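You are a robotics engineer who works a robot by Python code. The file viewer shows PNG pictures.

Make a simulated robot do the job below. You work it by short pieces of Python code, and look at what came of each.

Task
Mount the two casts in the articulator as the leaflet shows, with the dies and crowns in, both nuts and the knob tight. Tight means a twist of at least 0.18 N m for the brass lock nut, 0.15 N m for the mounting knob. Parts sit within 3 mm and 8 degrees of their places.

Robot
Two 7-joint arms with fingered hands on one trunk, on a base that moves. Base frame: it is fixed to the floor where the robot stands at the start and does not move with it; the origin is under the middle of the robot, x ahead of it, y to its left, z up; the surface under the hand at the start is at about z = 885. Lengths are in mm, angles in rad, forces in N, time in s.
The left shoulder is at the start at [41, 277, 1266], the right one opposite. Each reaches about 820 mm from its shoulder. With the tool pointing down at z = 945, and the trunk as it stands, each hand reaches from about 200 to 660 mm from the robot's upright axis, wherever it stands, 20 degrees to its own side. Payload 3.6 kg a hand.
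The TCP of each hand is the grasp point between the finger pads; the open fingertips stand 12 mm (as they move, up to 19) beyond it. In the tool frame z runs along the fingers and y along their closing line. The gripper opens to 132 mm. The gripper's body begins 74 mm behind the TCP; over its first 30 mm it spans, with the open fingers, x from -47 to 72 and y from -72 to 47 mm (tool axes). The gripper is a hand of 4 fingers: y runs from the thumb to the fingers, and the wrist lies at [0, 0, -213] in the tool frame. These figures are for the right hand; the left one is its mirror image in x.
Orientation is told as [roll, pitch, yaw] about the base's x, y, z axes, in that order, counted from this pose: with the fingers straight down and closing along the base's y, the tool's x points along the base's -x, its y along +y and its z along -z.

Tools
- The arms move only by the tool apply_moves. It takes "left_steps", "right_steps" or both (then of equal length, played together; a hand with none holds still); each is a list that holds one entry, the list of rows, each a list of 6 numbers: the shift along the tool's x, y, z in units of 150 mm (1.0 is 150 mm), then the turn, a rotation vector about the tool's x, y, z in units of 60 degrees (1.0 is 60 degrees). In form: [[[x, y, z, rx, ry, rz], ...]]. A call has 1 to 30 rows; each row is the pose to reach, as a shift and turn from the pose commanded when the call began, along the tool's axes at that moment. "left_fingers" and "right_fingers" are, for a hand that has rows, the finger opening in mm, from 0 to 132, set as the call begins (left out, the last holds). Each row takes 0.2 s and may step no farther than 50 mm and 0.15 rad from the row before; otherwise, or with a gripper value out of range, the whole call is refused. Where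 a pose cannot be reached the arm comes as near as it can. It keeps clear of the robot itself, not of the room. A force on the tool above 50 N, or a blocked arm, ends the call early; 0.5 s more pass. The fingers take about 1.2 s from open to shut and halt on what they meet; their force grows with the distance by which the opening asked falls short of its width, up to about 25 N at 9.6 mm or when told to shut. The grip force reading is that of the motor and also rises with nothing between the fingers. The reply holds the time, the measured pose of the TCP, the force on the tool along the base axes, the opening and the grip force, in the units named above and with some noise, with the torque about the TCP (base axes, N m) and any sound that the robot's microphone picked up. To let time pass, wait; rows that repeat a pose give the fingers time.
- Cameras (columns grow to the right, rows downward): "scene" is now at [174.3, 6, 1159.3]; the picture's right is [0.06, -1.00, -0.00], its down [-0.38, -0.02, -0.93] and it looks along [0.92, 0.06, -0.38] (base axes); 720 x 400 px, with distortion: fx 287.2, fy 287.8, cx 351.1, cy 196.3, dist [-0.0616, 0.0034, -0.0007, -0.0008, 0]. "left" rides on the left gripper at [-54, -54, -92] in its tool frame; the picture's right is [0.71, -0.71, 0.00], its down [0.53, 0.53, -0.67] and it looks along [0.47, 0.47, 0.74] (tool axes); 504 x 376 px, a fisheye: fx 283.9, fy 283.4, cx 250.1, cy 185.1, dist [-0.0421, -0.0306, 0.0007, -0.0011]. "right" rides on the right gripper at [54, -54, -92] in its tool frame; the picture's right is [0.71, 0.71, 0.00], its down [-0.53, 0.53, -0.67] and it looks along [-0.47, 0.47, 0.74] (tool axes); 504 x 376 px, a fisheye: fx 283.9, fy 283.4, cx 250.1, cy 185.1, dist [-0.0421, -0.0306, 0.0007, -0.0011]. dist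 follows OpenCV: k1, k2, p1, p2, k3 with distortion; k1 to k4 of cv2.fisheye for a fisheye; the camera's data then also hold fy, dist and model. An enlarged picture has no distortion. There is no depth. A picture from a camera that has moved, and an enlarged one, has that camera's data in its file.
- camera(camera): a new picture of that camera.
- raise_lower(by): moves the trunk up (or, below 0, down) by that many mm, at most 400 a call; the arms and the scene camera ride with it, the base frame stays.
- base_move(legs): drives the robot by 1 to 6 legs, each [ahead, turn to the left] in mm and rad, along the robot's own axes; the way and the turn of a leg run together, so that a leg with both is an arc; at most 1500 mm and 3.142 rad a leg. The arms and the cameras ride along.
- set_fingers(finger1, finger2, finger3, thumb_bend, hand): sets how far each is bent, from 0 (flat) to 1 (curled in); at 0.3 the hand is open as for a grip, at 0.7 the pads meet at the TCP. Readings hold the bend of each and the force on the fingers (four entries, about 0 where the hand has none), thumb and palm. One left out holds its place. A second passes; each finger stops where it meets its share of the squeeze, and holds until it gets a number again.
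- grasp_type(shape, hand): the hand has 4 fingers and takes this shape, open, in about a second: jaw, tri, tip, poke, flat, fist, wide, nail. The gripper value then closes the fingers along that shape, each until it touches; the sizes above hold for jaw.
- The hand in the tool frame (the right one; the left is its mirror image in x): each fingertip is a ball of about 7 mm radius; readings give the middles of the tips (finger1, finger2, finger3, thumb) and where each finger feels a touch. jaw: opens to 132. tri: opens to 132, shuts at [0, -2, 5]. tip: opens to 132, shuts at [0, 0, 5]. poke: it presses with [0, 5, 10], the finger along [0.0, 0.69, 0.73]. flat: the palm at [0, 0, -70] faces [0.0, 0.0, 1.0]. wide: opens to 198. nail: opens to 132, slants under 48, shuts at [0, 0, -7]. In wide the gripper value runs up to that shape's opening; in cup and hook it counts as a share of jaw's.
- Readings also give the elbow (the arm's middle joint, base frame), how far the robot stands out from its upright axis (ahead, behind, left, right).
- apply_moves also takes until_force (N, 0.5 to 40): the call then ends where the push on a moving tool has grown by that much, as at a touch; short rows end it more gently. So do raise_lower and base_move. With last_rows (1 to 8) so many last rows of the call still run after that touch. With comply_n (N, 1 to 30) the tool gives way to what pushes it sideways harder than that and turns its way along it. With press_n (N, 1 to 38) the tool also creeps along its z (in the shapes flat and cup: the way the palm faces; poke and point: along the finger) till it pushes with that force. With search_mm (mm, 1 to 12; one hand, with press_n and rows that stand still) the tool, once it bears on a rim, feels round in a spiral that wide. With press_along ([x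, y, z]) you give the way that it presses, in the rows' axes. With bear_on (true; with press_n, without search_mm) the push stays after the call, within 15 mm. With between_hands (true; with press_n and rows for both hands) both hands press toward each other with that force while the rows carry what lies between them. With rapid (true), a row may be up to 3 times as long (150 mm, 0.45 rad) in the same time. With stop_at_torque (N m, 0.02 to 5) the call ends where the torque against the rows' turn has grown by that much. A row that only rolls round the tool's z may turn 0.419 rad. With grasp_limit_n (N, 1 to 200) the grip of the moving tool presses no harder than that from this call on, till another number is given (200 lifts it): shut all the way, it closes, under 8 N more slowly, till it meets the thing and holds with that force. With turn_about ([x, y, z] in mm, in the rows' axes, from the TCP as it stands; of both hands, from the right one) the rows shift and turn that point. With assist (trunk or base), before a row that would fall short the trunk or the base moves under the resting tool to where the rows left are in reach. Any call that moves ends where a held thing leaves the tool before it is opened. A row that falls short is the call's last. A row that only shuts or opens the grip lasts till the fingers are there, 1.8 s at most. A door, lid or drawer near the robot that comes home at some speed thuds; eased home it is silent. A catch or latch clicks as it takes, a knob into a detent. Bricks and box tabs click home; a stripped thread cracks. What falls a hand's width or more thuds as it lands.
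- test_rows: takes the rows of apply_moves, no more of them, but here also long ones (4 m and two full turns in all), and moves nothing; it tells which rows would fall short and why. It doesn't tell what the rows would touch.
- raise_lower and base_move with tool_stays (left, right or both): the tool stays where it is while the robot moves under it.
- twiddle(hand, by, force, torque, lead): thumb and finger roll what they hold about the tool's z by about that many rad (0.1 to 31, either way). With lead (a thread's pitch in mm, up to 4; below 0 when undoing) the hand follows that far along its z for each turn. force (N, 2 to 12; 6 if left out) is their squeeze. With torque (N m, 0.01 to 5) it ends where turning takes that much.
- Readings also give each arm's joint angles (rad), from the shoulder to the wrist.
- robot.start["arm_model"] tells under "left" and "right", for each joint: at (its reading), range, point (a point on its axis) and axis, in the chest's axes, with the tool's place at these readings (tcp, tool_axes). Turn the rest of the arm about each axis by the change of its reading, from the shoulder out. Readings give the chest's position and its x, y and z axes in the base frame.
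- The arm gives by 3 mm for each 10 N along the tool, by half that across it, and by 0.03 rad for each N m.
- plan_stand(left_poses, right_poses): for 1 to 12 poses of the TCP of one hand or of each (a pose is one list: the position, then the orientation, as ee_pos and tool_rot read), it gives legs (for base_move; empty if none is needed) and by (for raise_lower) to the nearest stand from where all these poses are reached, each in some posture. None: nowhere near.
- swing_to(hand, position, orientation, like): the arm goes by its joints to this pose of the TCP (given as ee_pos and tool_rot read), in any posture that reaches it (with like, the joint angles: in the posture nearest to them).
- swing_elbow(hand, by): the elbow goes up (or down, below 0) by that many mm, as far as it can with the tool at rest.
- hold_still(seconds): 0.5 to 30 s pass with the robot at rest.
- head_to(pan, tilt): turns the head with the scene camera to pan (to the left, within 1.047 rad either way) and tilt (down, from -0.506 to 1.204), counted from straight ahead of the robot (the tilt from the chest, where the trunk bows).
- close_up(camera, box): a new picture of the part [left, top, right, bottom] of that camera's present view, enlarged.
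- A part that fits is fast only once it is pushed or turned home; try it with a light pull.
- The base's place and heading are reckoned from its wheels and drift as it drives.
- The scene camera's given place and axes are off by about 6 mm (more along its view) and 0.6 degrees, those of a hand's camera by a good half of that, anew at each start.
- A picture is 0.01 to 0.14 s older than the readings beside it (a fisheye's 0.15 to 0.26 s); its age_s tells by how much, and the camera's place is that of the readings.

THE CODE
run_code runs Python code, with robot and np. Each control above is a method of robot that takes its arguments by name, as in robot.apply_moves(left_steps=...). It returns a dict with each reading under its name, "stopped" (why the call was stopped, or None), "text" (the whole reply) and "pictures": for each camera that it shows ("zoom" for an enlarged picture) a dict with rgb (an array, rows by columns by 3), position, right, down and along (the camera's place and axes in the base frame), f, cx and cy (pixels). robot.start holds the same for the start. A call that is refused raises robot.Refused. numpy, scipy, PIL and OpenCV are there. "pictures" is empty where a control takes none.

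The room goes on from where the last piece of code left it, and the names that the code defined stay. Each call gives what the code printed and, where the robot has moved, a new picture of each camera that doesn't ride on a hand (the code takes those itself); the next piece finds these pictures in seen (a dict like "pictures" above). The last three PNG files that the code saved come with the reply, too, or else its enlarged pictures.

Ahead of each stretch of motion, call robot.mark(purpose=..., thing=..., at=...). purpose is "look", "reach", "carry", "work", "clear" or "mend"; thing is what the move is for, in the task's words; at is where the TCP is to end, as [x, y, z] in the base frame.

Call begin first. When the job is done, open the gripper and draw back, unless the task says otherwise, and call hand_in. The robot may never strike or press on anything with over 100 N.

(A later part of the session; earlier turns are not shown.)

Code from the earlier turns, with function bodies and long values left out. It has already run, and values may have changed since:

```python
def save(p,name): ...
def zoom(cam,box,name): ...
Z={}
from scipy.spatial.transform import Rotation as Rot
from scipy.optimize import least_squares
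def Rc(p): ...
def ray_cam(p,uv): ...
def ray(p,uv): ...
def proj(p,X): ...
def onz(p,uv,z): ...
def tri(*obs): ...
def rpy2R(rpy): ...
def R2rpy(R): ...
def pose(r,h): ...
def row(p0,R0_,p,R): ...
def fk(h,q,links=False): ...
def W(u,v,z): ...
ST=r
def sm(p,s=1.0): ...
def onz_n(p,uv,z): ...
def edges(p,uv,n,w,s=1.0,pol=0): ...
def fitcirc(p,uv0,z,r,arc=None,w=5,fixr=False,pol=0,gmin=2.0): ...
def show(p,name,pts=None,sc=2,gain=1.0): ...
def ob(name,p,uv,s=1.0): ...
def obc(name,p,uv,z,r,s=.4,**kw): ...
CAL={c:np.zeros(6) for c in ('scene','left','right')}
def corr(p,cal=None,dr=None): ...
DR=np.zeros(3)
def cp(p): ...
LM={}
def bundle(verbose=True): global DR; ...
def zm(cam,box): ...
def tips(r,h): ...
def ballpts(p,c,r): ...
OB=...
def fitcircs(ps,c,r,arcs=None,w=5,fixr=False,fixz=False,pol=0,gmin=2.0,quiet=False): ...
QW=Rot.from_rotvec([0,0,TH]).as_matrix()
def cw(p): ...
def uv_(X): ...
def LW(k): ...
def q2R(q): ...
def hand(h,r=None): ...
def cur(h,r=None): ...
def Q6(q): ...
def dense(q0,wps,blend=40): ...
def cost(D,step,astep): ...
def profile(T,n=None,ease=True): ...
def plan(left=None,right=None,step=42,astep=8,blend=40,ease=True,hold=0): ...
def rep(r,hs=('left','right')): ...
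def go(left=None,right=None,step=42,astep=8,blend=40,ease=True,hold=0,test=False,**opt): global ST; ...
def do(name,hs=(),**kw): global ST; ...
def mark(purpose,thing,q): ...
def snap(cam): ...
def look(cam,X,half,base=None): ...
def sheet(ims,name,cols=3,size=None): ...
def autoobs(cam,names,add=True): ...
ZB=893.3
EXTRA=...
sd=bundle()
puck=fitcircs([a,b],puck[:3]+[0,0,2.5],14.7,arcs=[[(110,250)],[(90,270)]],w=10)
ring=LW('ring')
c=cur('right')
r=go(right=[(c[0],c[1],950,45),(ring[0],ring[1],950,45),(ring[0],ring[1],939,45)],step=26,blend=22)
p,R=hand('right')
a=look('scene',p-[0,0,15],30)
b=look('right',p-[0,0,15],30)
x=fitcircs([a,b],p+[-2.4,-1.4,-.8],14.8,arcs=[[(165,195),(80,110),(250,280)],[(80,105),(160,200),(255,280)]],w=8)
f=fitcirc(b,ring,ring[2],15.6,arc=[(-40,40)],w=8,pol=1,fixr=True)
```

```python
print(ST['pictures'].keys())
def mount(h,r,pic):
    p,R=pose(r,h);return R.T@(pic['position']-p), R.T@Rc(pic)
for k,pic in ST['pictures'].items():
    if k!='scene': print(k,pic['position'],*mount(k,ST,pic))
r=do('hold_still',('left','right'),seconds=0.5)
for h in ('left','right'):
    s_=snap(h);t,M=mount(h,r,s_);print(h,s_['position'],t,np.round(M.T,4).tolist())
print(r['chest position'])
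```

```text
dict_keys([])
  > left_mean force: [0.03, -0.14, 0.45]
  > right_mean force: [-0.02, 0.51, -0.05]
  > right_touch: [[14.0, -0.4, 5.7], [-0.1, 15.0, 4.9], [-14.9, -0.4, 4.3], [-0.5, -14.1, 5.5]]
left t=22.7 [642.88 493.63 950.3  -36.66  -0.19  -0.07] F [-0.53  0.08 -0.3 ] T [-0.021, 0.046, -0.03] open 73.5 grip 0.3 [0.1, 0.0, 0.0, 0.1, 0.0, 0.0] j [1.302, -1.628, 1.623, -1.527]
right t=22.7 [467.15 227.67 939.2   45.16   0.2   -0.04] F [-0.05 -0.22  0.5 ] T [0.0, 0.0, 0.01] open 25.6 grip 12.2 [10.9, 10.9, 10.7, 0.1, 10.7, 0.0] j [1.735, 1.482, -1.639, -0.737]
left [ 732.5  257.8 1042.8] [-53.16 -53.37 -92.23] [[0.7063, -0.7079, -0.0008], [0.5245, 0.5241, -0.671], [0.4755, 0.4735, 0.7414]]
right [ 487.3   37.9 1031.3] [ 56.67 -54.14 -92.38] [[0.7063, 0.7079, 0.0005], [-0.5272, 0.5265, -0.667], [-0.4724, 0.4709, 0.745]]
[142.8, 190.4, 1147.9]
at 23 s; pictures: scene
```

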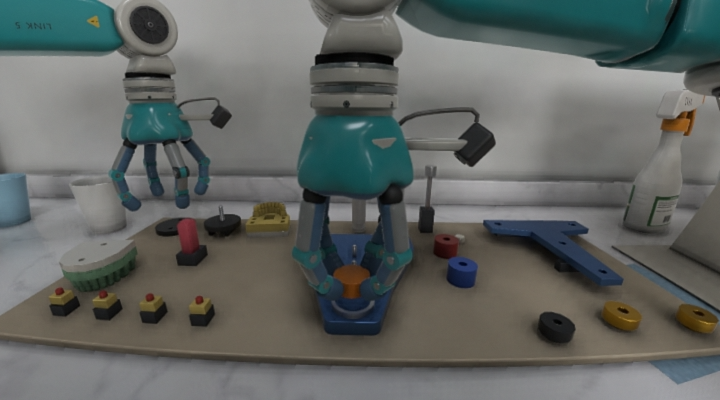

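```python
LOG=[]
MT={'left':np.array([-54,-54,-92.]),'right':np.array([54,-54,-92.])}
def MR(h):
    s=1 if h=='right' else -1;a=np.array([-s*.4725,.4725,.744]);a/=np.linalg.norm(a);x=np.array([1,s,0])/2**.5
    return np.array([x,np.cross(a,x),a]).T
def handc(h,pic=None):
    pic=snap(h) if pic is None else pic;R=Rc(pic)@MR(h).T
    return QW.T@(pic['position']-R@MT[h]),QW.T@R
def handfk(h,r=None):
    r=ST if r is None else r;p,R=fk(h,r[h+'_joint angles']);C=np.array(r['chest axes']).T
    return QW.T@(C@p+r['chest position']),QW.T@C@R
def cmp(h):
    a,b,c=hand(h),handc(h),handfk(h);LOG.append((h,ST,b))
    print(h,'ee',a[0],'cam-ee',b[0]-a[0],np.degrees(Rot.from_matrix(b[1]@a[1].T).as_rotvec()),'fk-ee',c[0]-a[0],np.degrees(Rot.from_matrix(c[1]@a[1].T).as_rotvec()))
def rel(h,*ds,**kw):
    c=cur(h);return go(**{h:[c+Q6(d) for d in ds]},**kw)
cmp('right');cmp('left')
r=rel('right',(2.1,-1.3,-6),(2.1,-1.3,-10.5),step=6)
cmp('right')
p,R=handc('right')
a=look('scene',p-[0,0,10],27);b=look('right',p-[0,0,10],27)
x=fitcircs([a,b],p+[-.4,1.3,-1.5],15,arcs=[[(80,110),(250,280)],[(80,105),(160,200),(255,280)]],w=10)
print('puck-tcp',x[:3]-p)
xr=fitcircs([a,b],ring,15.5,arcs=[[(-40,40)],[(-30,30)]],w=8,pol=1)
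show(a,'a.png',gain=1.5,sc=1);show(b,'b.png',gain=1.5);
```

```text
right ee [467.15 227.67 939.2 ] cam-ee [-1.66 -2.14  0.25] [-0.09 -0.03 -0.06] fk-ee [-1.05 -1.08  2.84] [ 0.   -0.05 -0.01]
left ee [642.88 493.63 950.3 ] cam-ee [-0.51  1.33  0.52] [0.21 0.08 0.06] fk-ee [-0.18 -0.02  3.61] [ 0.04 -0.05  0.03]
  > right_touch: [[12.9, -0.3, 4.7], [-0.1, 14.6, 6.2], [-14.7, 0.2, 5.1], [0.1, -13.2, 5.2]]
  > right joints allow a turn about the tool's z of: [3.84, -2.269]
right t=23.6 [469.65 225.39 929.2   45.16   0.16   0.  ] F [ 0.3   0.48 -0.2 ] T [0.029, -0.034, 0.0] open 25.6 grip 11.7 [10.3, 10.7, 10.7, 0.0, 10.5, 0.0] j [1.731, 1.463, -1.625, -0.745]
right ee [469.65 225.39 929.2 ] cam-ee [-2.32 -0.74 -0.66] [ 0.02 -0.05 -0.05] fk-ee [-1.8  -0.45  2.2 ] [ 0.05 -0.06 -0.07]
  circle [466.62 225.22 927.43] r 15.12 med 0.18 n 52
puck-tcp [-0.7   0.57 -1.11]
  circle [466.2  225.46 914.35] r 16.77 med 0.33 n 43
at 24 s; pictures: scene, a.png, b.png
```

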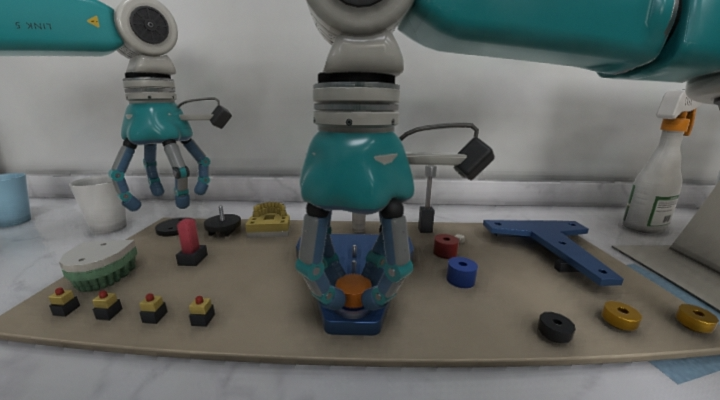

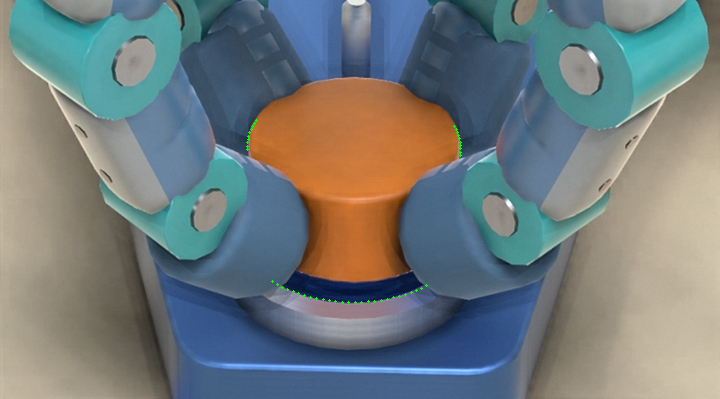

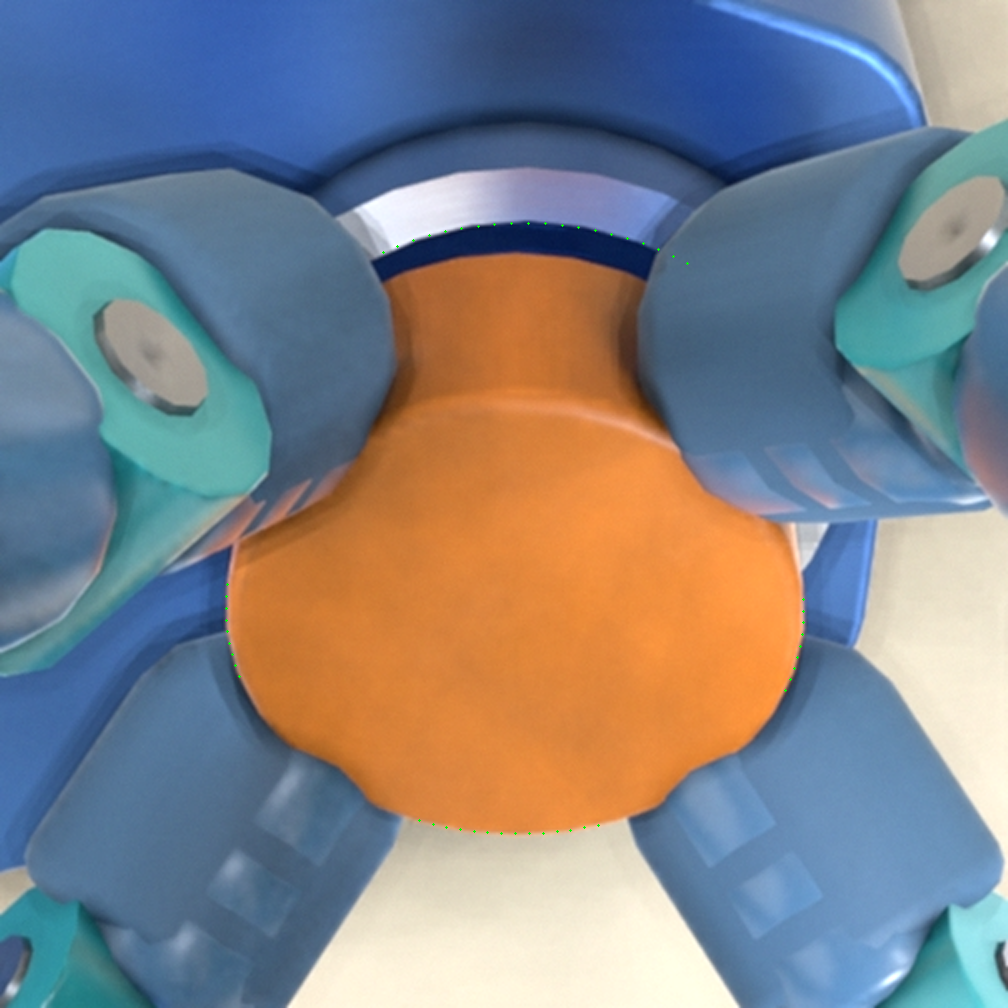

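```python
r=rel('right',(0.4,0.4,-1.5),(0.4,0.4,-7.5),step=1.5,until_force=4)
cmp('right')
p,R=handc('right')
a=look('scene',p-[0,0,10],27);b=look('right',p-[0,0,10],27)
x=fitcircs([a,b],p+[-.7,.6,-1.1],15,arcs=[[(80,110),(250,280)],[(80,105),(160,200),(255,280)]],w=10)
show(a,'a.png',gain=1.5,sc=1);show(b,'b.png',gain=1.5,sc=1);
```

```text
STOPPED: stopped in row 7 (right hand): the force on the tool changed by as much as was asked; the commanded pose now lies on the row's line, as far along as the tool got
  > right_touch: [[14.4, 0.3, 5.6], [0.0, 15.5, 6.0], [-15.5, 0.0, 4.5], [0.3, -13.0, 5.1]]
  > right joints allow a turn about the tool's z of: [3.84, -2.269]
  > stopped in row 7 (right hand): the force on the tool changed by as much as was asked; the commanded pose now lies on the row's line, as far along as the tool got
right t=25.6 [469.03 224.52 923.9   45.16   0.2   -0.04] F [0.33 0.8  1.3 ] T [0.029, 0.007, 0.02] open 25.5 grip 12.6 [10.5, 12.7, 11.8, 0.0, 10.8, 0.1] j [1.728, 1.454, -1.62, -0.749]
right ee [469.03 224.52 923.9 ] cam-ee [-0.47  0.84  0.74] [ 0.05  0.02 -0.1 ] fk-ee [-0.64 -0.01  2.74] [-0.09 -0.06 -0.01]
  circle [467.83 225.11 924.58] r 14.98 med 0.21 n 44
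at 26 s; pictures: scene, a.png, b.png
```

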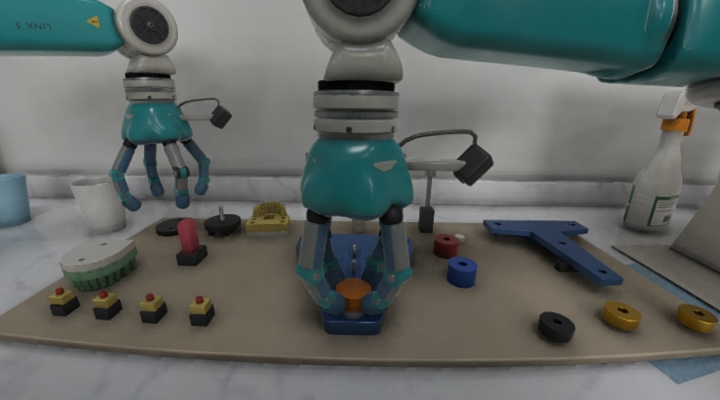

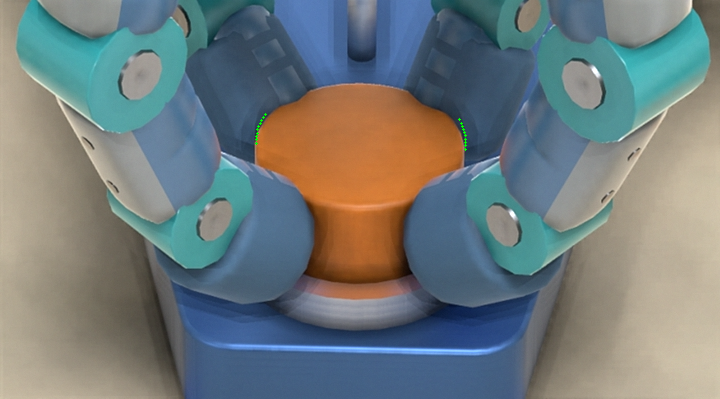

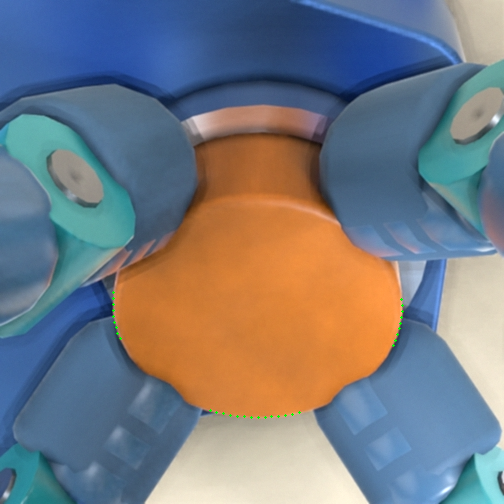

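```python
r=rel('right',(0,0.6,-.6),(0,0.6,-3),step=1,until_force=6,hold=0)
cmp('right')
p,R=handc('right')
a=look('scene',p-[0,0,10],27);b=look('right',p-[0,0,10],27)
x=fitcircs([a,b],p+[-.7,.6,-1.1],15,arcs=[[(80,110),(250,280),(170,190)],[(80,105),(160,200),(255,280)]],w=10)
show(a,'a.png',gain=1.5,sc=1);show(b,'b.png',gain=1.5,sc=1);
```

```text
STOPPED: stopped in row 5 (right hand): the force on the tool changed by as much as was asked; the commanded pose now lies on the row's line, as far along as the tool got
  > right_touch: [[15.5, 0.2, 5.3], [-0.6, 15.0, 6.3], [-14.7, 0.4, 5.3], [-0.2, -14.0, 5.2]]
  > right joints allow a turn about the tool's z of: [3.84, -2.269]
  > stopped in row 5 (right hand): the force on the tool changed by as much as was asked; the commanded pose now lies on the row's line, as far along as the tool got
right t=27.1 [469.13 224.96 923.8   45.16   0.2   -0.04] F [ 0.89 -0.3   1.  ] T [0.017, 0.014, -0.01] open 25.7 grip 12.4 [10.7, 13.3, 10.9, 0.0, 10.8, 0.0] j [1.726, 1.454, -1.62, -0.749]
right ee [469.13 224.96 923.8 ] cam-ee [-0.49  0.89  0.7 ] [ 0.03  0.02 -0.11] fk-ee [-0.9   0.16  2.56] [-0.09 -0.02 -0.01]
  circle [467.91 226.1  923.77] r 15.12 med 0.29 n 52
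at 27 s; pictures: scene, a.png, b.png
```

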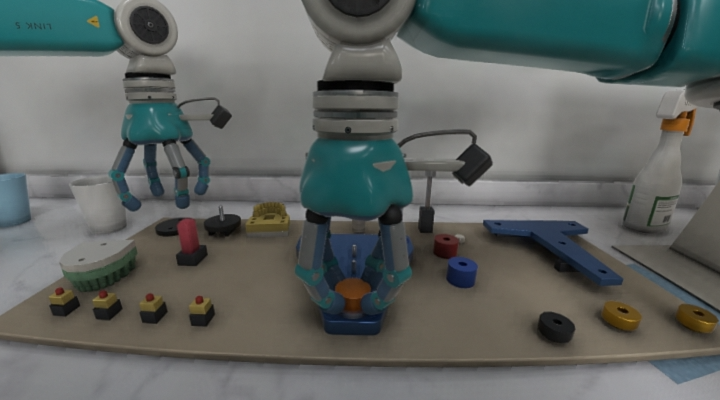

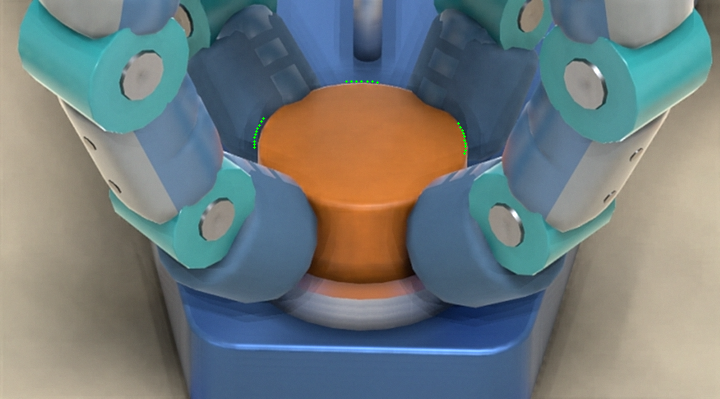

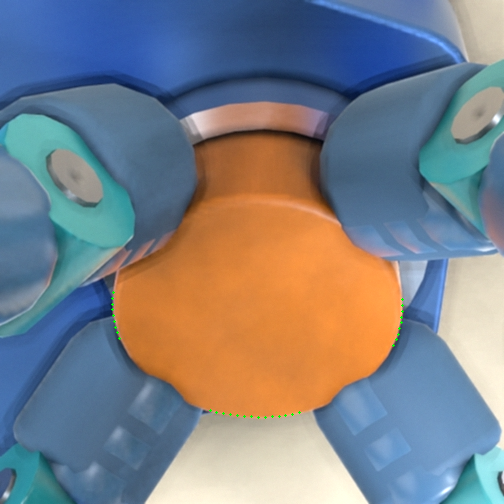

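```python
mark("clear","orange incisal table",(468,225,945))
r=rel('right',(0,0,1),hold=1,right_fingers=46)
a=look('scene',ring+[0,0,5],27);b=look('right',ring+[0,0,5],27)
x=fitcircs([a,b],ring+[0,0,9],15,arcs=[[(110,250)],[(90,270)]],w=14)
show(a,'a.png',gain=1.5,sc=1);show(b,'b.png',gain=1.5,sc=1);
```

```text
> right joints allow a turn about the tool's z of: [3.84, -2.269]
right t=28.0 [469.01 225.03 924.4   45.16   0.2   -0.04] F [-0.02  0.1   0.5 ] T [-0.005, -0.022, 0.03] open 39.4 grip 0.0 [0.0, 0.0, 0.0, 0.0, 0.0, 0.0] j [1.726, 1.454, -1.621, -0.747]
  circle [468.11 226.15 920.79] r 15.03 med 0.42 n 95
at 28 s; pictures: scene, a.png, b.png
```

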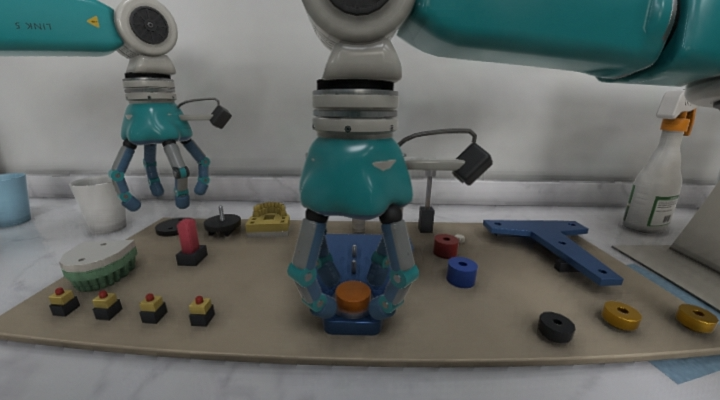

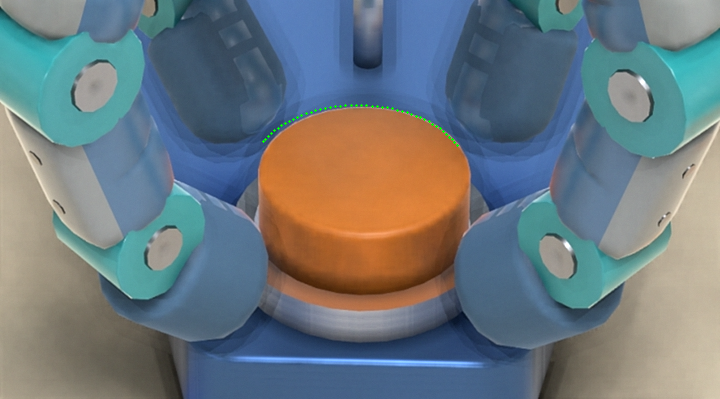

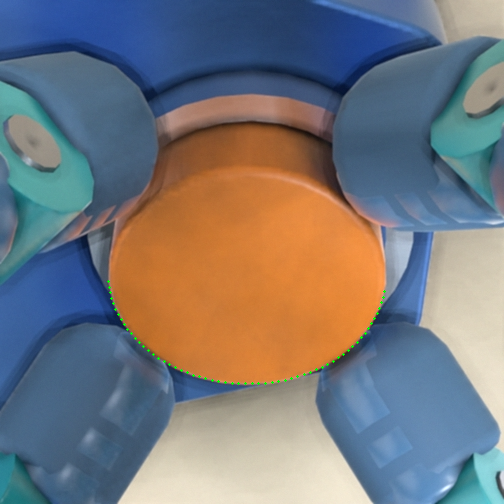

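```python
hand_ee=hand
HP={}
def refresh():
    for h in ('left','right'): HP[h]=handc(h)
def hand(h,r=None): return HP[h]
def rep(r,hs=('left','right')):
    refresh()
    if r.get('stopped'): print('STOPPED:',r['stopped'])
    for l in r['text'].split('\n'):
        if l.split(':')[0] not in robot.start and not l.startswith('stopped in') and not any(l.startswith(o) for o in ('left','right') if o not in hs): print('  >',l)
    for h in hs:
        print('%s t=%.1f'%(h,r['time_s']),cur(h,r),'ee-d',hand_ee(h,r)[0]-HP[h][0],'F',QW.T@np.array(r[h+'_wrist_force']),'T',np.round(QW.T@np.array(r[h+'_torque']),3).tolist(),'open',r[h+'_opening'],'grip',r[h+'_finger_force'],r[h+'_finger forces'],'j',r[h+'_joint angles'][3:])
def tipsw(h):
    p,R=HP[h];return np.array(ST[h+'_fingertips'])@R.T+p
def tipov(q,h): return np.concatenate([ballpts(q,c,7) for c in tipsw(h)])
refresh()
c=cur('right');lpc=(LW('lpB')+LW('lpF'))/2
mark("reach","lower mounting plate",(lpc[0],lpc[1],910))
r=go(right=[(c[0],c[1],985,45),(545,60,1010,45)],left=[(lpc[0],lpc[1],930,-36),(lpc[0],lpc[1],911,-36)],blend=35,step=34)
p,R=hand('left')
b=look('left',p-[0,0,10],55);show(b,'a.png',tipov(b,'left'),gain=1.5)
a=look('scene',p-[0,0,5],50);show(a,'b.png',tipov(a,'left'),gain=1.5,sc=1)
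ims=autoobs('left',['lpB','lpF'])+autoobs('right',['red base','redsp','bluesp','sl1','sl2'])
save(snap('right'),'c.png')
```

```text
> left joints allow a turn about the tool's z of: [1.396, -4.538]
  > right joints allow a turn about the tool's z of: [4.189, -1.745]
left t=30.4 [647.88 496.32 909.65 -36.09  -0.13   0.07] ee-d [-0.56  1.13  1.85] F [-0.84  0.52 -0.3 ] T [-0.003, -0.031, -0.01] open 73.5 grip 0.1 [0.0, 0.1, 0.1, 0.1, 0.1, 0.0] j [1.253, -1.665, 1.555, -1.55]
right t=30.4 [ 543.46   60.39 1011.67   45.08    0.27   -0.07] ee-d [ 2.19 -0.04  0.03] F [ 1.35 -0.5  -0.1 ] T [0.012, -0.007, 0.07] open 47.0 grip 0.1 [0.0, 0.0, 0.1, 0.1, 0.0, 0.1] j [1.765, 1.613, -1.756, -1.136]
left lpB d [-0.32 -2.34  0.  ] r 2.92 med 0.29 n 80 
left lpF d [ 0.11 -2.52  0.  ] r 3.05 med 0.19 n 116 
right red base d [-0.55  1.86  0.  ] r 14.69 med 0.07 n 113 
right redsp d [-0.71  0.53  0.  ] r 4.47 med 0.24 n 93 
right bluesp d [-0.96  0.2   0.  ] r 4.55 med 0.06 n 120 
right sl1 d [-2.17  0.01  0.  ] r 2.87 med 0.16 n 20 REJECT
numpy/_core/fromnumeric.py:3860: RuntimeWarning: Mean of empty slice.
  return _methods._mean(a, axis=axis, dtype=dtype,
numpy/_core/_methods.py:144: RuntimeWarning: invalid value encountered in scalar divide
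  ret = ret.dtype.type(ret / rcount)
right sl2 d [0. 0. 0.] r 4.20 med nan n 0 REJECT
at 30 s; pictures: scene, a.png, b.png, c.png
```

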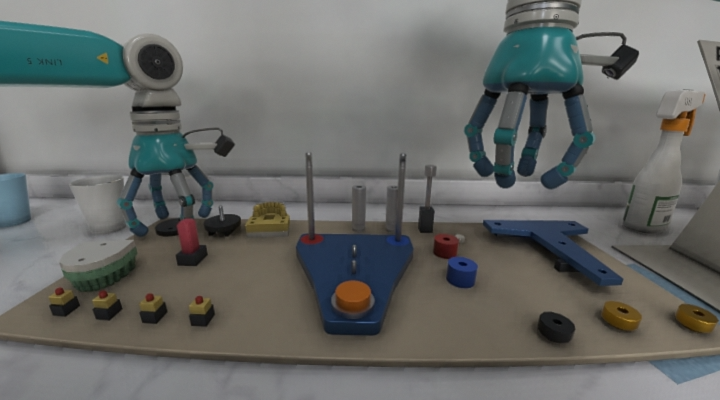

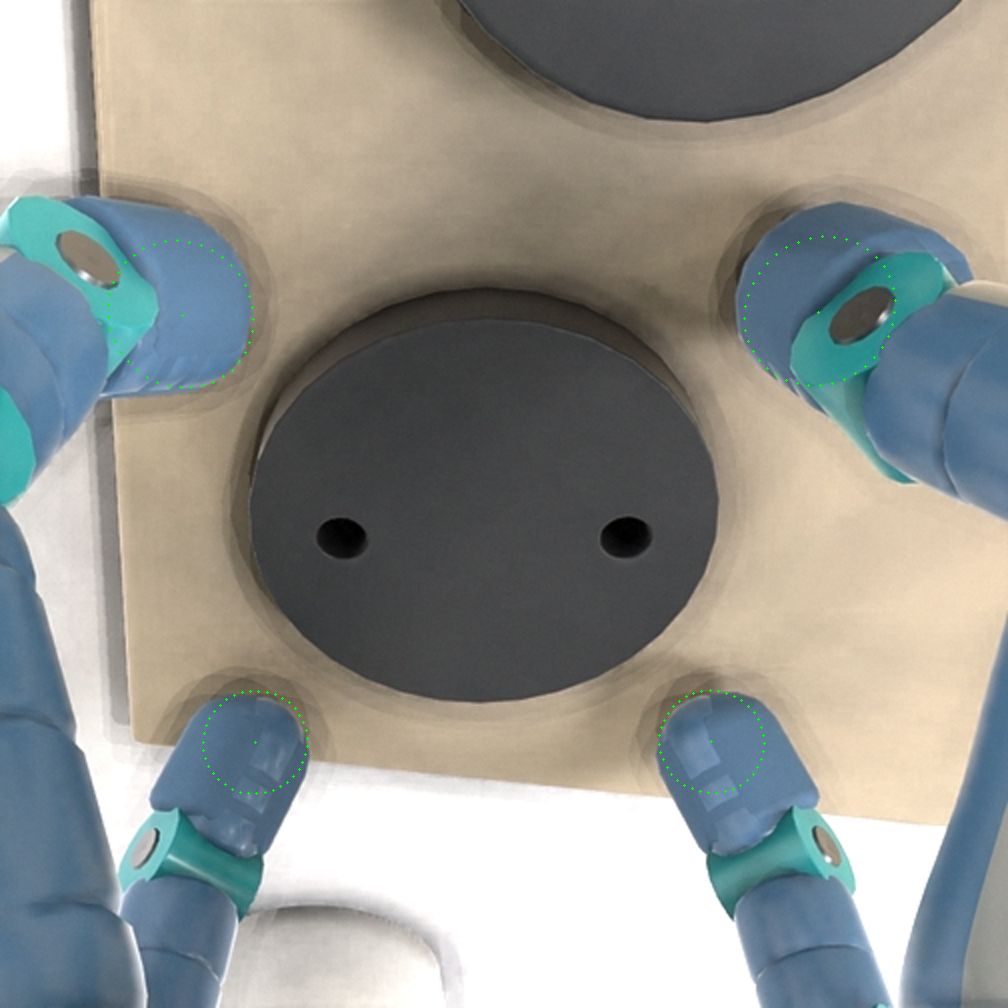

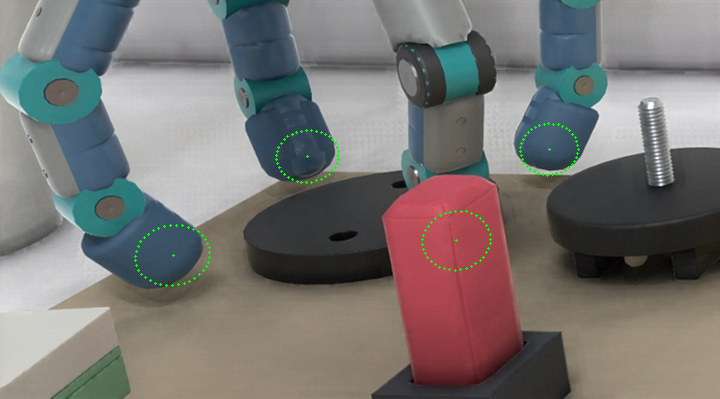

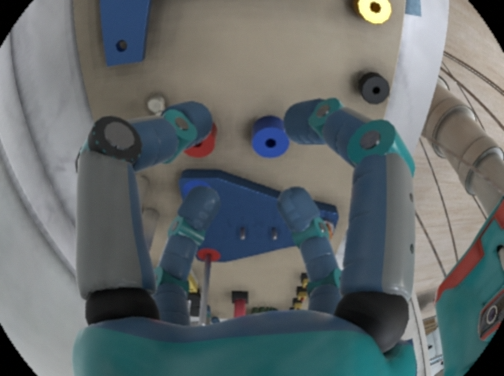

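```python
FKB={'left':np.array([0.,-.3,3.0]),'right':np.array([-.2,0.,2.6])}
DP={};PL=[]
def refresh():
    for h in ('left','right'):
        a,b,c=hand_ee(h),handc(h),handfk(h)
        PL.append((h,a[0],b[0],c[0]))
        p=.3*a[0]+.3*b[0]+.4*(c[0]-FKB[h]);R=Rot.from_matrix([a[1],b[1],c[1]]).mean().as_matrix()
        HP[h]=(p,R);DP[h]=QW@(p-b[0])
def tag(p,cam):
    p['cam']=cam;p['ep']=1
    if cam in DP: p['position']=p['position']+DP[cam]
    return p
def snap0(cam): return robot.camera(camera=cam)['pictures'][cam]
def snap(cam): return tag(snap0(cam),cam)
def zm(cam,box): return tag(robot.close_up(camera=cam,box=[float(b) for b in box])['pictures']['zoom'],cam)
def handc(h):
    pic=snap0(h);R=Rc(pic)@MR(h).T
    return QW.T@(pic['position']-R@MT[h]),QW.T@R
refresh();print(PL[-2:],cur('left'))
mark("reach","lower mounting plate",(lpc[0],lpc[1],906))
r=rel('left',(.9,.5,-2),(.9,.5,-8),step=2,until_force=2.5)
```

```text
[('left', array([647.32, 497.46, 911.5 ]), array([647.88, 496.32, 909.65]), array([648.24, 496.42, 912.86])), ('right', array([ 545.65,   60.35, 1011.7 ]), array([ 543.46,   60.39, 1011.67]), array([ 544.52,   60.38, 1014.  ]))] [647.85 496.82 910.29 -36.09  -0.12   0.  ]
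STOPPED: stopped in row 6 (left hand): the force on the tool changed by as much as was asked; the commanded pose now lies on the row's line, as far along as the tool got
  > left joints allow a turn about the tool's z of: [1.396, -4.538]
left t=32.0 [650.26 496.84 905.83 -36.14  -0.13  -0.03] ee-d [ 0.56  0.62 -0.23] F [ 0.3  -0.85  0.1 ] T [0.013, 0.034, -0.02] open 73.5 grip 0.0 [0.0, 0.1, 0.1, 0.0, 0.1, 0.1] j [1.241, -1.67, 1.546, -1.557]
at 32 s; pictures: scene
```

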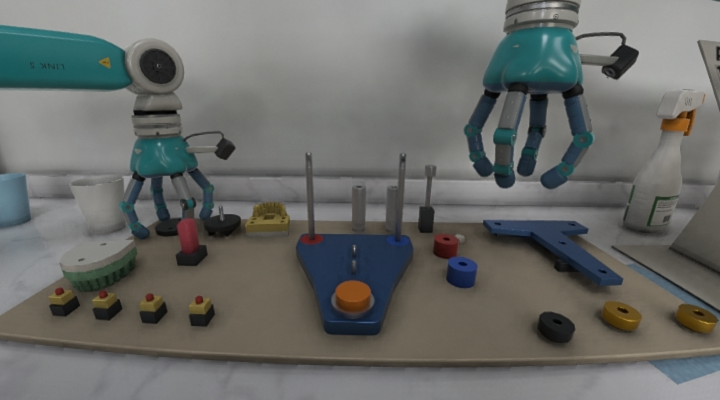

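```python
r=rel('left',(0,0,0),hold=2,left_fingers=35,grasp_limit_n=10)
print(r['left_fingertips'])
p,R=hand('left')
b=look('left',p-[0,0,5],45);show(b,'a.png',gain=1.5);
```

```text
> left_mean force: [-0.04, 0.2, 0.36]
  > left_touch: [[-27.6, -0.9, 4.2], [-0.7, 28.4, 5.2], [27.6, 1.4, 4.7], [0.9, -27.7, 5.5]]
  > left joints allow a turn about the tool's z of: [1.396, -4.538]
left t=33.3 [650.25 497.35 905.15 -36.09  -0.13   0.01] ee-d [0.71 0.35 0.05] F [-0.2  -0.46  1.6 ] T [0.012, -0.007, 0.0] open 51.7 grip 10.1 [7.9, 9.2, 8.7, 0.0, 8.3, 0.1] j [1.239, -1.67, 1.546, -1.557]
[[-31.1, 0.1, 4.7], [0.2, 32.0, 5.7], [31.8, 0.1, 4.8], [-0.4, -32.1, 5.0]]
at 33 s; pictures: scene, a.png
```

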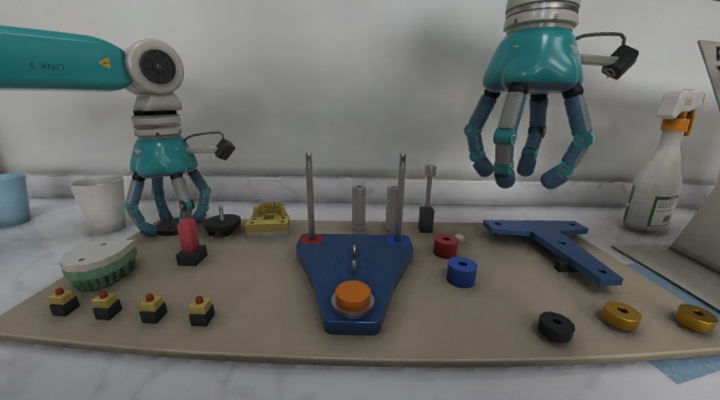

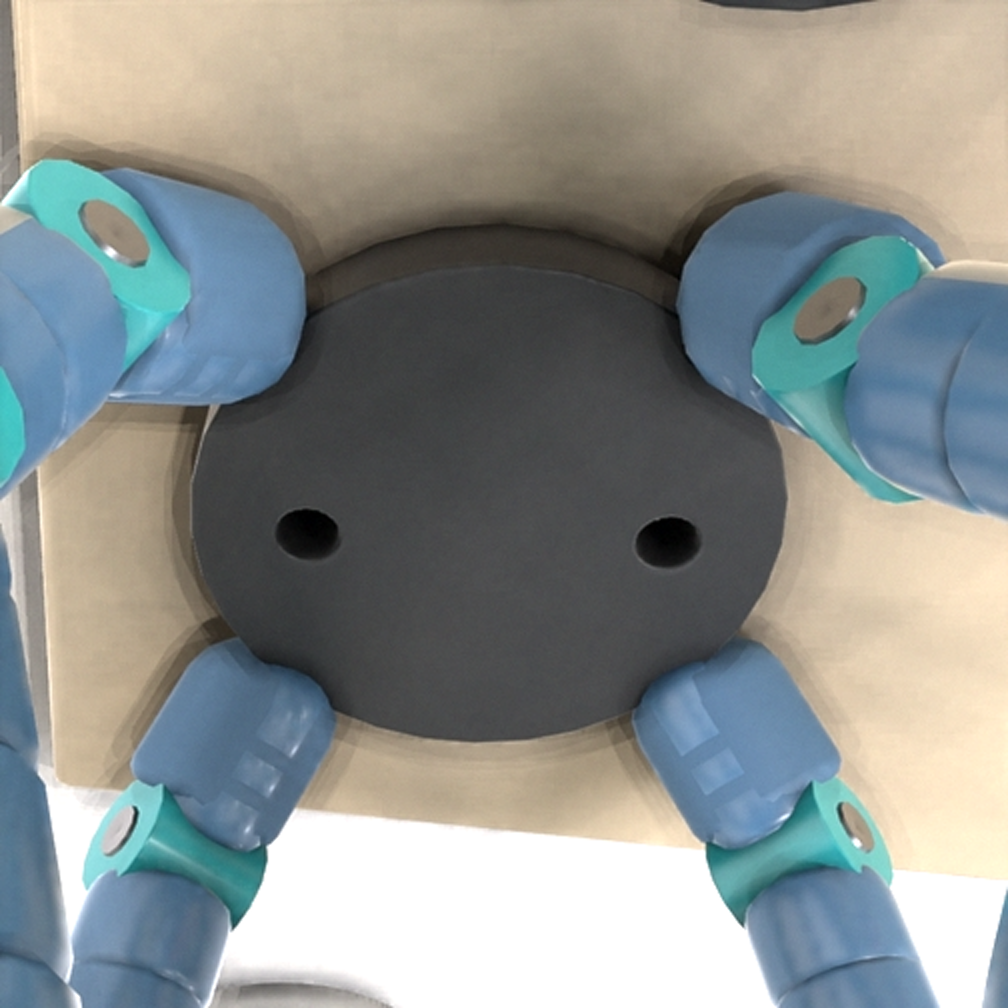

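```python
def holes(cam,Xs,r0,half=14,w=2.0,base=None,**kw):
    base=base or snap(cam);out=[];ims=[]
    for X in Xs:
        q=look(cam,X,max(half,np.linalg.norm(X-cw(base)['position'])*.12),base);px=q['f']/np.linalg.norm(X-q['position'])
        f=fitcirc(q,X,X[2],r0,w=w*px,**kw);print('  hole',cam,f['c'],'r %.2f med %.2f n %d'%(f['r'],f['med'],f['n']));out.append(f['c']);ims.append(show(q,None,sc=1,gain=1.5))
    return np.array(out),ims
Hh,ims=holes('left',[onz(b,(154,267),901.3),onz(b,(334,271),901.3)],3.0)
p,R=hand('left');Ht=(Hh-p)@R;print(Ht,np.linalg.norm(Hh[0]-Hh[1]),np.degrees(np.arctan2(*(Hh[0]-Hh[1])[[1,0]])))
a=look('scene',(533,225,915),25);b=look('right',(533,225,915),35)
show(a,'a.png',gain=1.5);show(b,'b.png',gain=1.5);
```

```text
hole left [667.74 499.98 901.3 ] r 3.07 med 0.23 n 111
  hole left [633.73 495.75 901.3 ] r 3.08 med 0.26 n 112
[[-12.58  12.44   3.84]
 [ 12.41 -11.02   3.86]] 34.27820468968103 7.101774335538368
at 33 s; pictures: a.png, b.png
```

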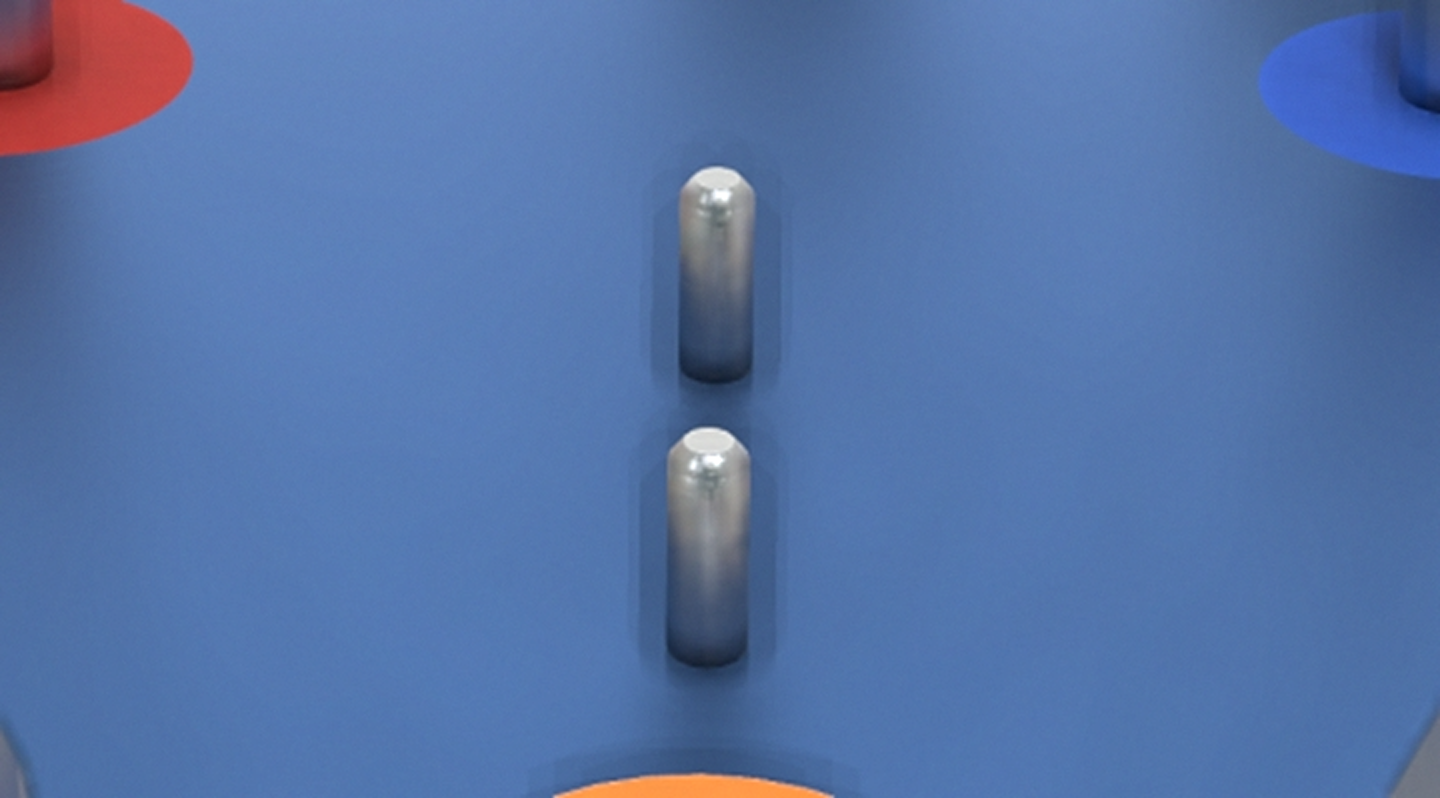

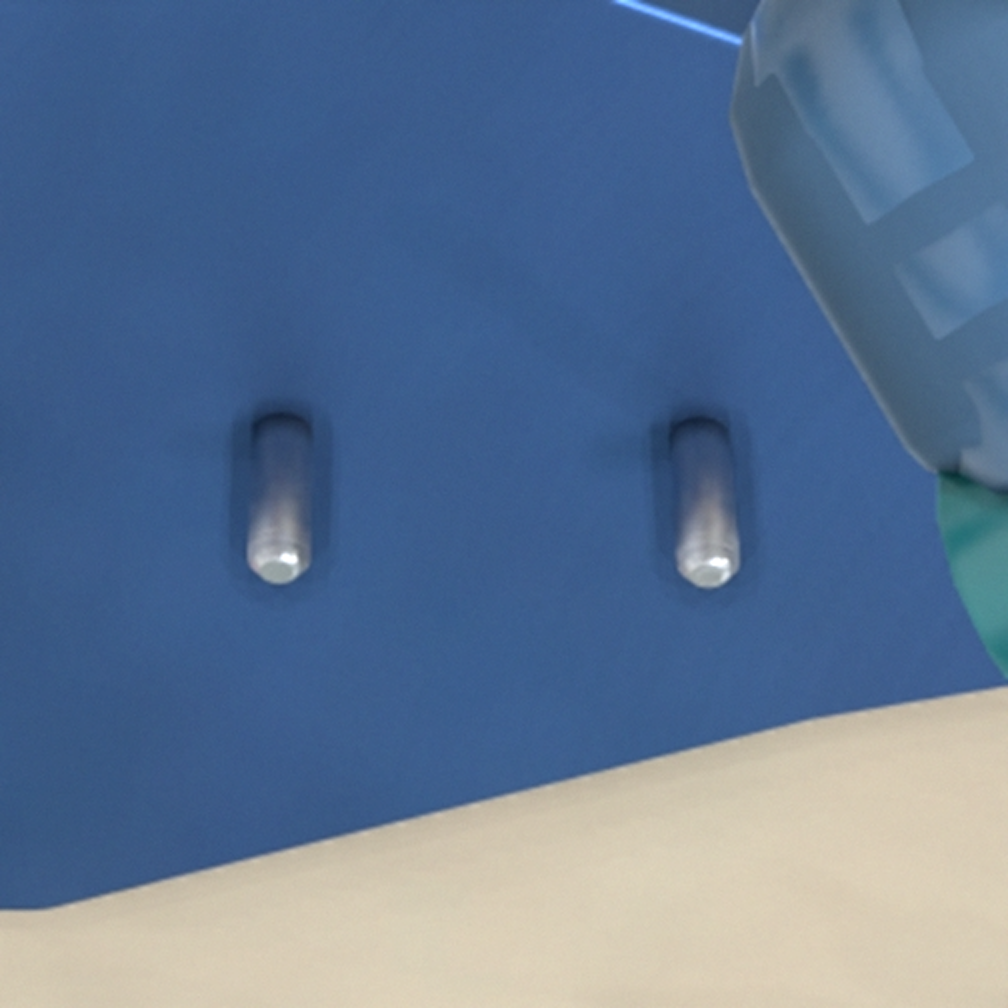

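```python
def px2(u,v,sc=2): return ((u+.5)/sc-.5,(v+.5)/sc-.5)
ob('pinB',a['raw'],px2(715.5,179));ob('pinF',a['raw'],px2(708,442));ob('pinB',b['raw'],px2(279,569));ob('pinF',b['raw'],px2(709,574))
ims=autoobs('scene',['red base','knob','nut1','Tf','Tl','bluesp','redsp','ucB','ucF'])
import inspect
def bundle(verbose=True):
    global DR
    names=sorted(set(o[0] for o in OB));names=[n for n in names if sum(o[0]==n for o in OB)>1]
    obs=[o for o in OB if o[0] in names]
    X0=np.array([LM[n] if n in LM else tri(*[(cp(p),uv) for n2,p,uv,s in obs if n2==n])[0] for n in names])
    pics=list({id(o[1]):o[1] for o in obs}.values());pi={id(p):i for i,p in enumerate(pics)}
    key=lambda p:(p['cam'],)+tuple(np.round(p['position'],1))
    poses=list({key(p):0 for p in pics}.keys());gi=[poses.index(key(p)) for p in pics]
    I=np.array([pi[id(o[1])] for o in obs]);J=np.array([names.index(o[0]) for o in obs]);UV=np.array([o[2] for o in obs]);SG=np.array([o[3] for o in obs])
    F=np.array([p['f'] for p in pics]);C=np.array([[p['cx'],p['cy']] for p in pics])
    R_=np.array([Rc(p) for p in pics]);O_=np.array([p['position'] for p in pics]);ci=np.array([('scene','left','right').index(p['cam']) for p in pics]);e0=np.array([p.get('ep',1)==0 for p in pics])
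    pr=np.r_[4,4,7,[.008]*3,[2.5]*3,[.005]*3,[2.5]*3,[.005]*3,30,30,.05];ng=len(poses)
    pg=np.concatenate([[.5,.5,.5,.001,.001,.001] if k[0]=='scene' else [.8,.8,.8,.0015,.0015,.0015] for k in poses])
    def res(x):
        cal=x[:18].reshape(3,6)[ci]+x[21:21+6*ng].reshape(ng,6)[gi];dr=x[18:21];X=x[21+6*ng:].reshape(-1,3)
        O=O_+np.einsum('nij,nj->ni',R_,cal[:,:3]);R=R_@Rot.from_rotvec(cal[:,3:]).as_matrix()
        Q=Rot.from_rotvec([0,0,dr[2]]).as_matrix();O[e0]=O[e0]@Q.T+[dr[0],dr[1],0];R[e0]=Q@R[e0]
        c=np.einsum('ni,nij->nj',X[J]-O[I],R[I]);e=(c[:,:2]/c[:,2:]*F[I,None]+C[I]-UV)/SG[:,None]
        D=dict(zip(names,X));ex=[f(D) for f in EXTRA]
        return np.r_[e.ravel(),x[:21]/pr,x[21:21+6*ng]/pg,ex]
    x0=np.r_[CAL['scene'],CAL['left'],CAL['right'],DR,np.zeros(6*ng),X0.ravel()]
    s=least_squares(res,x0,loss='soft_l1',f_scale=2,x_scale='jac')
    x=s.x;sd=np.sqrt(np.diag(np.linalg.inv(s.jac.T@s.jac)))
    for i,c in enumerate(('scene','left','right')):
        CAL[c]=x[6*i:6*i+6]
        if verbose: print(c,x[6*i:6*i+3],np.degrees(x[6*i+3:6*i+6]),'sd',sd[6*i:6*i+3],np.degrees(sd[6*i+3:6*i+6]))
    if verbose>1:
        for k,g in zip(poses,x[21:21+6*ng].reshape(ng,6)): print('  ',k[0],np.array(k[1:]),g[:3],np.degrees(g[3:]))
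    DR=x[18:21];LM.update(zip(names,x[21+6*ng:].reshape(-1,3)))
    e=s.fun[:2*len(obs)].reshape(-1,2);print('rms',np.sqrt((e**2).mean()))
    for o,ee in zip(obs,e):
        if np.linalg.norm(ee)>3: print(' outlier',o[0],o[1]['cam'],o[1].get('ep',1),ee*o[3])
    return dict(zip(names,sd[21+6*ng:].reshape(-1,3)))
nrm=np.linalg.norm
EXTRA+=[lambda X:(nrm(X['pinB']-X['pinF'])-34)/.1,lambda X:(nrm(X['lpB']-X['lpF'])-34)/.1,lambda X:(nrm(X['red top']-X['blue top'])-110)/.2,lambda X:(nrm(X['Tl']-X['Tr'])-110)/.1,lambda X:(X['pinB'][2]-X['pinF'][2])/.05]
sd=bundle(2)
for k in ('ring','pinF','pinB','red base','red top','blue top','lpB','lpF'): print(k,LW(k),sd[k])
```

```text
scene red base d [-0.02 -0.03  0.  ] r 14.48 med 0.03 n 112 
scene knob d [ 0.02 -0.14  0.  ] r 3.27 med 0.13 n 120 
scene nut1 d [-0.   -0.09  0.  ] r 4.19 med 0.20 n 120 
scene Tf d [-0.08 -0.05  0.  ] r 3.89 med 0.11 n 120 
scene Tl d [-0.02 -0.11  0.  ] r 4.68 med 0.12 n 120 
scene bluesp d [-0.09 -0.13  0.  ] r 4.47 med 0.03 n 120 
scene redsp d [ 0.06 -0.19  0.  ] r 4.43 med 0.03 n 120 
scene ucB d [-0.08  0.03  0.  ] r 3.00 med 0.07 n 120 
scene ucF d [-0.11 -0.01  0.  ] r 2.98 med 0.05 n 120 
scene [-1.91 -2.9  -4.61] [-0.08 -0.13 -0.36] sd [1.13 0.58 0.89] [0.07 0.12 0.07]
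left [-3.18  0.99 -5.48] [-0.38 -0.19  0.12] sd [1.07 1.12 0.87] [0.19 0.14 0.13]
right [ 1.05 -0.34 -0.74] [ 0.03 -0.01 -0.35] sd [0.97 0.86 0.78] [0.09 0.12 0.11]
   scene [ 165.2    9.  1129.5] [ 0.09 -0.19 -0.31] [ 0.   -0.01  0.  ]
   right [ 330.1 -220.4 1312.6] [-0.31 -0.   -0.18] [-0.   -0.06 -0.02]
   right [ 409.3  -95.  1212.6] [-0.05 -0.13  0.06] [-0.04  0.01  0.  ]
   left [ 439.   109.6 1249.1] [-0.52  0.31  0.12] [-0.03 -0.02 -0.02]
   scene [ 306.9  154.6 1063.4] [0.09 0.12 0.13] [-0.   -0.01 -0.  ]
   left [ 587.   205.3 1148.9] [-0.19  0.02 -0.28] [-0.01 -0.01 -0.03]
   left [ 732.5  257.7 1042.6] [ 0.38 -1.19 -0.1 ] [0.03 0.02 0.02]
   right [ 453.3  -61.2 1047.2] [ 0.61  0.34 -0.79] [-0.01  0.02 -0.06]
   scene [ 307.   154.7 1065.6] [-0.08  0.02  0.04] [-0.  0. -0.]
   left [ 739.   258.  1001.8] [ 0.03  0.82 -0.12] [-0.02 -0.    0.03]
   right [ 525.1 -141.  1103.3] [-0.33  0.04  0.73] [0.04 0.01 0.05]
   scene [ 306.9  154.6 1065.6] [-0.13  0.    0.11] [ 0.    0.01 -0.  ]
   right [ 526.  -141.3 1103.3] [ 0.2  -0.28  0.09] [ 0.02  0.01 -0.01]
rms 0.4186553115068017
ring [467.34 225.06 912.03] [0.87 0.93 0.25]
pinF [516.43 224.8  920.98] [1.13 0.98 0.56]
pinB [550.45 224.68 920.98] [1.13 0.98 0.55]
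red base [593.6  279.49 907.41] [0.92 0.94 0.19]
red top [ 593.4   279.37 1017.54] [0.97 0.95 0.43]
blue top [ 592.23  169.38 1017.73] [1.07 0.94 0.43]
lpB [664.41 498.94 901.31] [1.19 1.18 0.2 ]
lpF [630.79 493.71 901.27] [1.18 1.16 0.2 ]
at 33 s; pictures: 257_zoom.png, 258_zoom.png, 259_zoom.png
```

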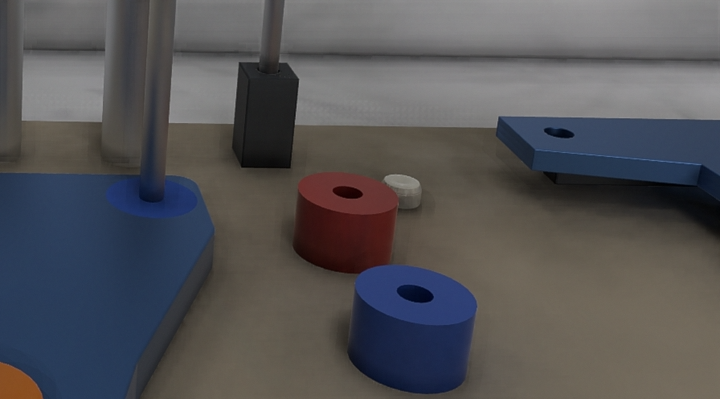

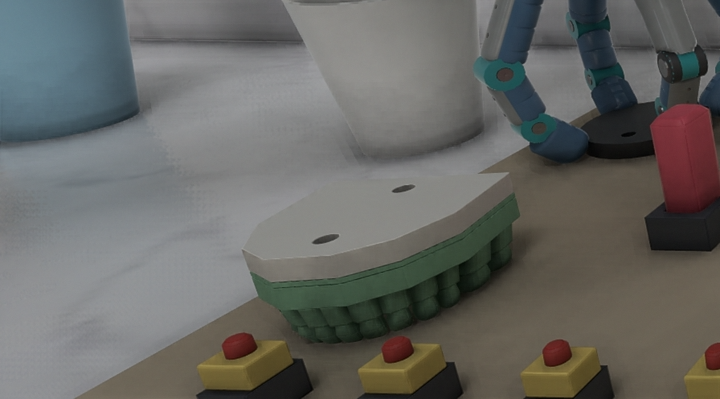

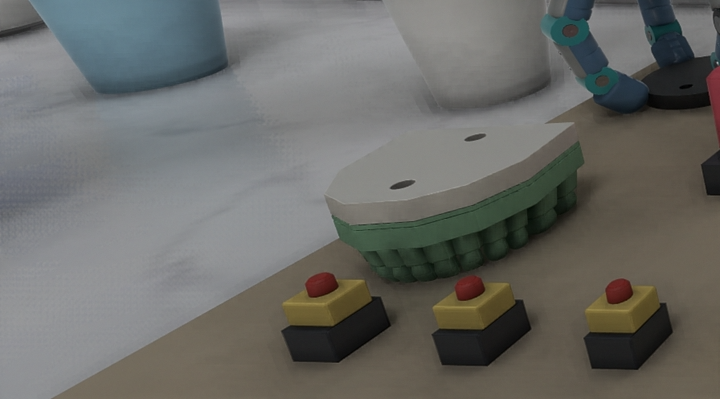

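```python
Hh,ims=holes('left',Hh,3.0)
p,R=hand('left');Ht=(Hh-p)@R;print(Ht)
def goal2(h,Ht,A,B,z,tilt=(0,0)):
    # pose that puts the in-hand points Ht[0],Ht[1] over A,B, with their middle at height z
    best=None
    y0=cur(h)[3]
    f=lambda y:(q2R([0,0,0,y,*tilt])@(Ht[0]-Ht[1]))
    d=f(y0);y=y0+((np.degrees(np.arctan2(A[1]-B[1],A[0]-B[0])-np.arctan2(d[1],d[0]))+180)%360-180)
    m=q2R([0,0,0,y,*tilt])@Ht.mean(0);c=(np.array(A)+B)/2
    return np.array([c[0]-m[0],c[1]-m[1],z-m[2],y,*tilt])
g=goal2('left',Ht,LW('pinB'),LW('pinF'),921+4+8);print(g)
c=cur('left')
wp=[(c[0],c[1],985,c[3]),(520,400,990,g[3]),(522,g[1],985,g[3]),(g[0],g[1],955,g[3]),g]
go(left=wp,test=True,blend=[35,60,35,10])
```

```text
hole left [666.69 499.5  901.3 ] r 3.04 med 0.21 n 114
  hole left [632.87 495.4  901.3 ] r 3.06 med 0.21 n 114
[[-12.01  11.43   3.84]
 [ 12.9  -11.81   3.86]]
[533.89 224.57 936.85 -43.21   0.     0.  ]
rows 12 every row is in reach
left fingertips at the last pose, as now bent (base frame): [[589.0, 69.0, 933.0], [598.0, 113.0, 933.0], [554.0, 122.0, 933.0], [545.0, 78.0, 933.0]]
at 33 s; pictures: scene, 261_zoom.png, 262_zoom.png
```

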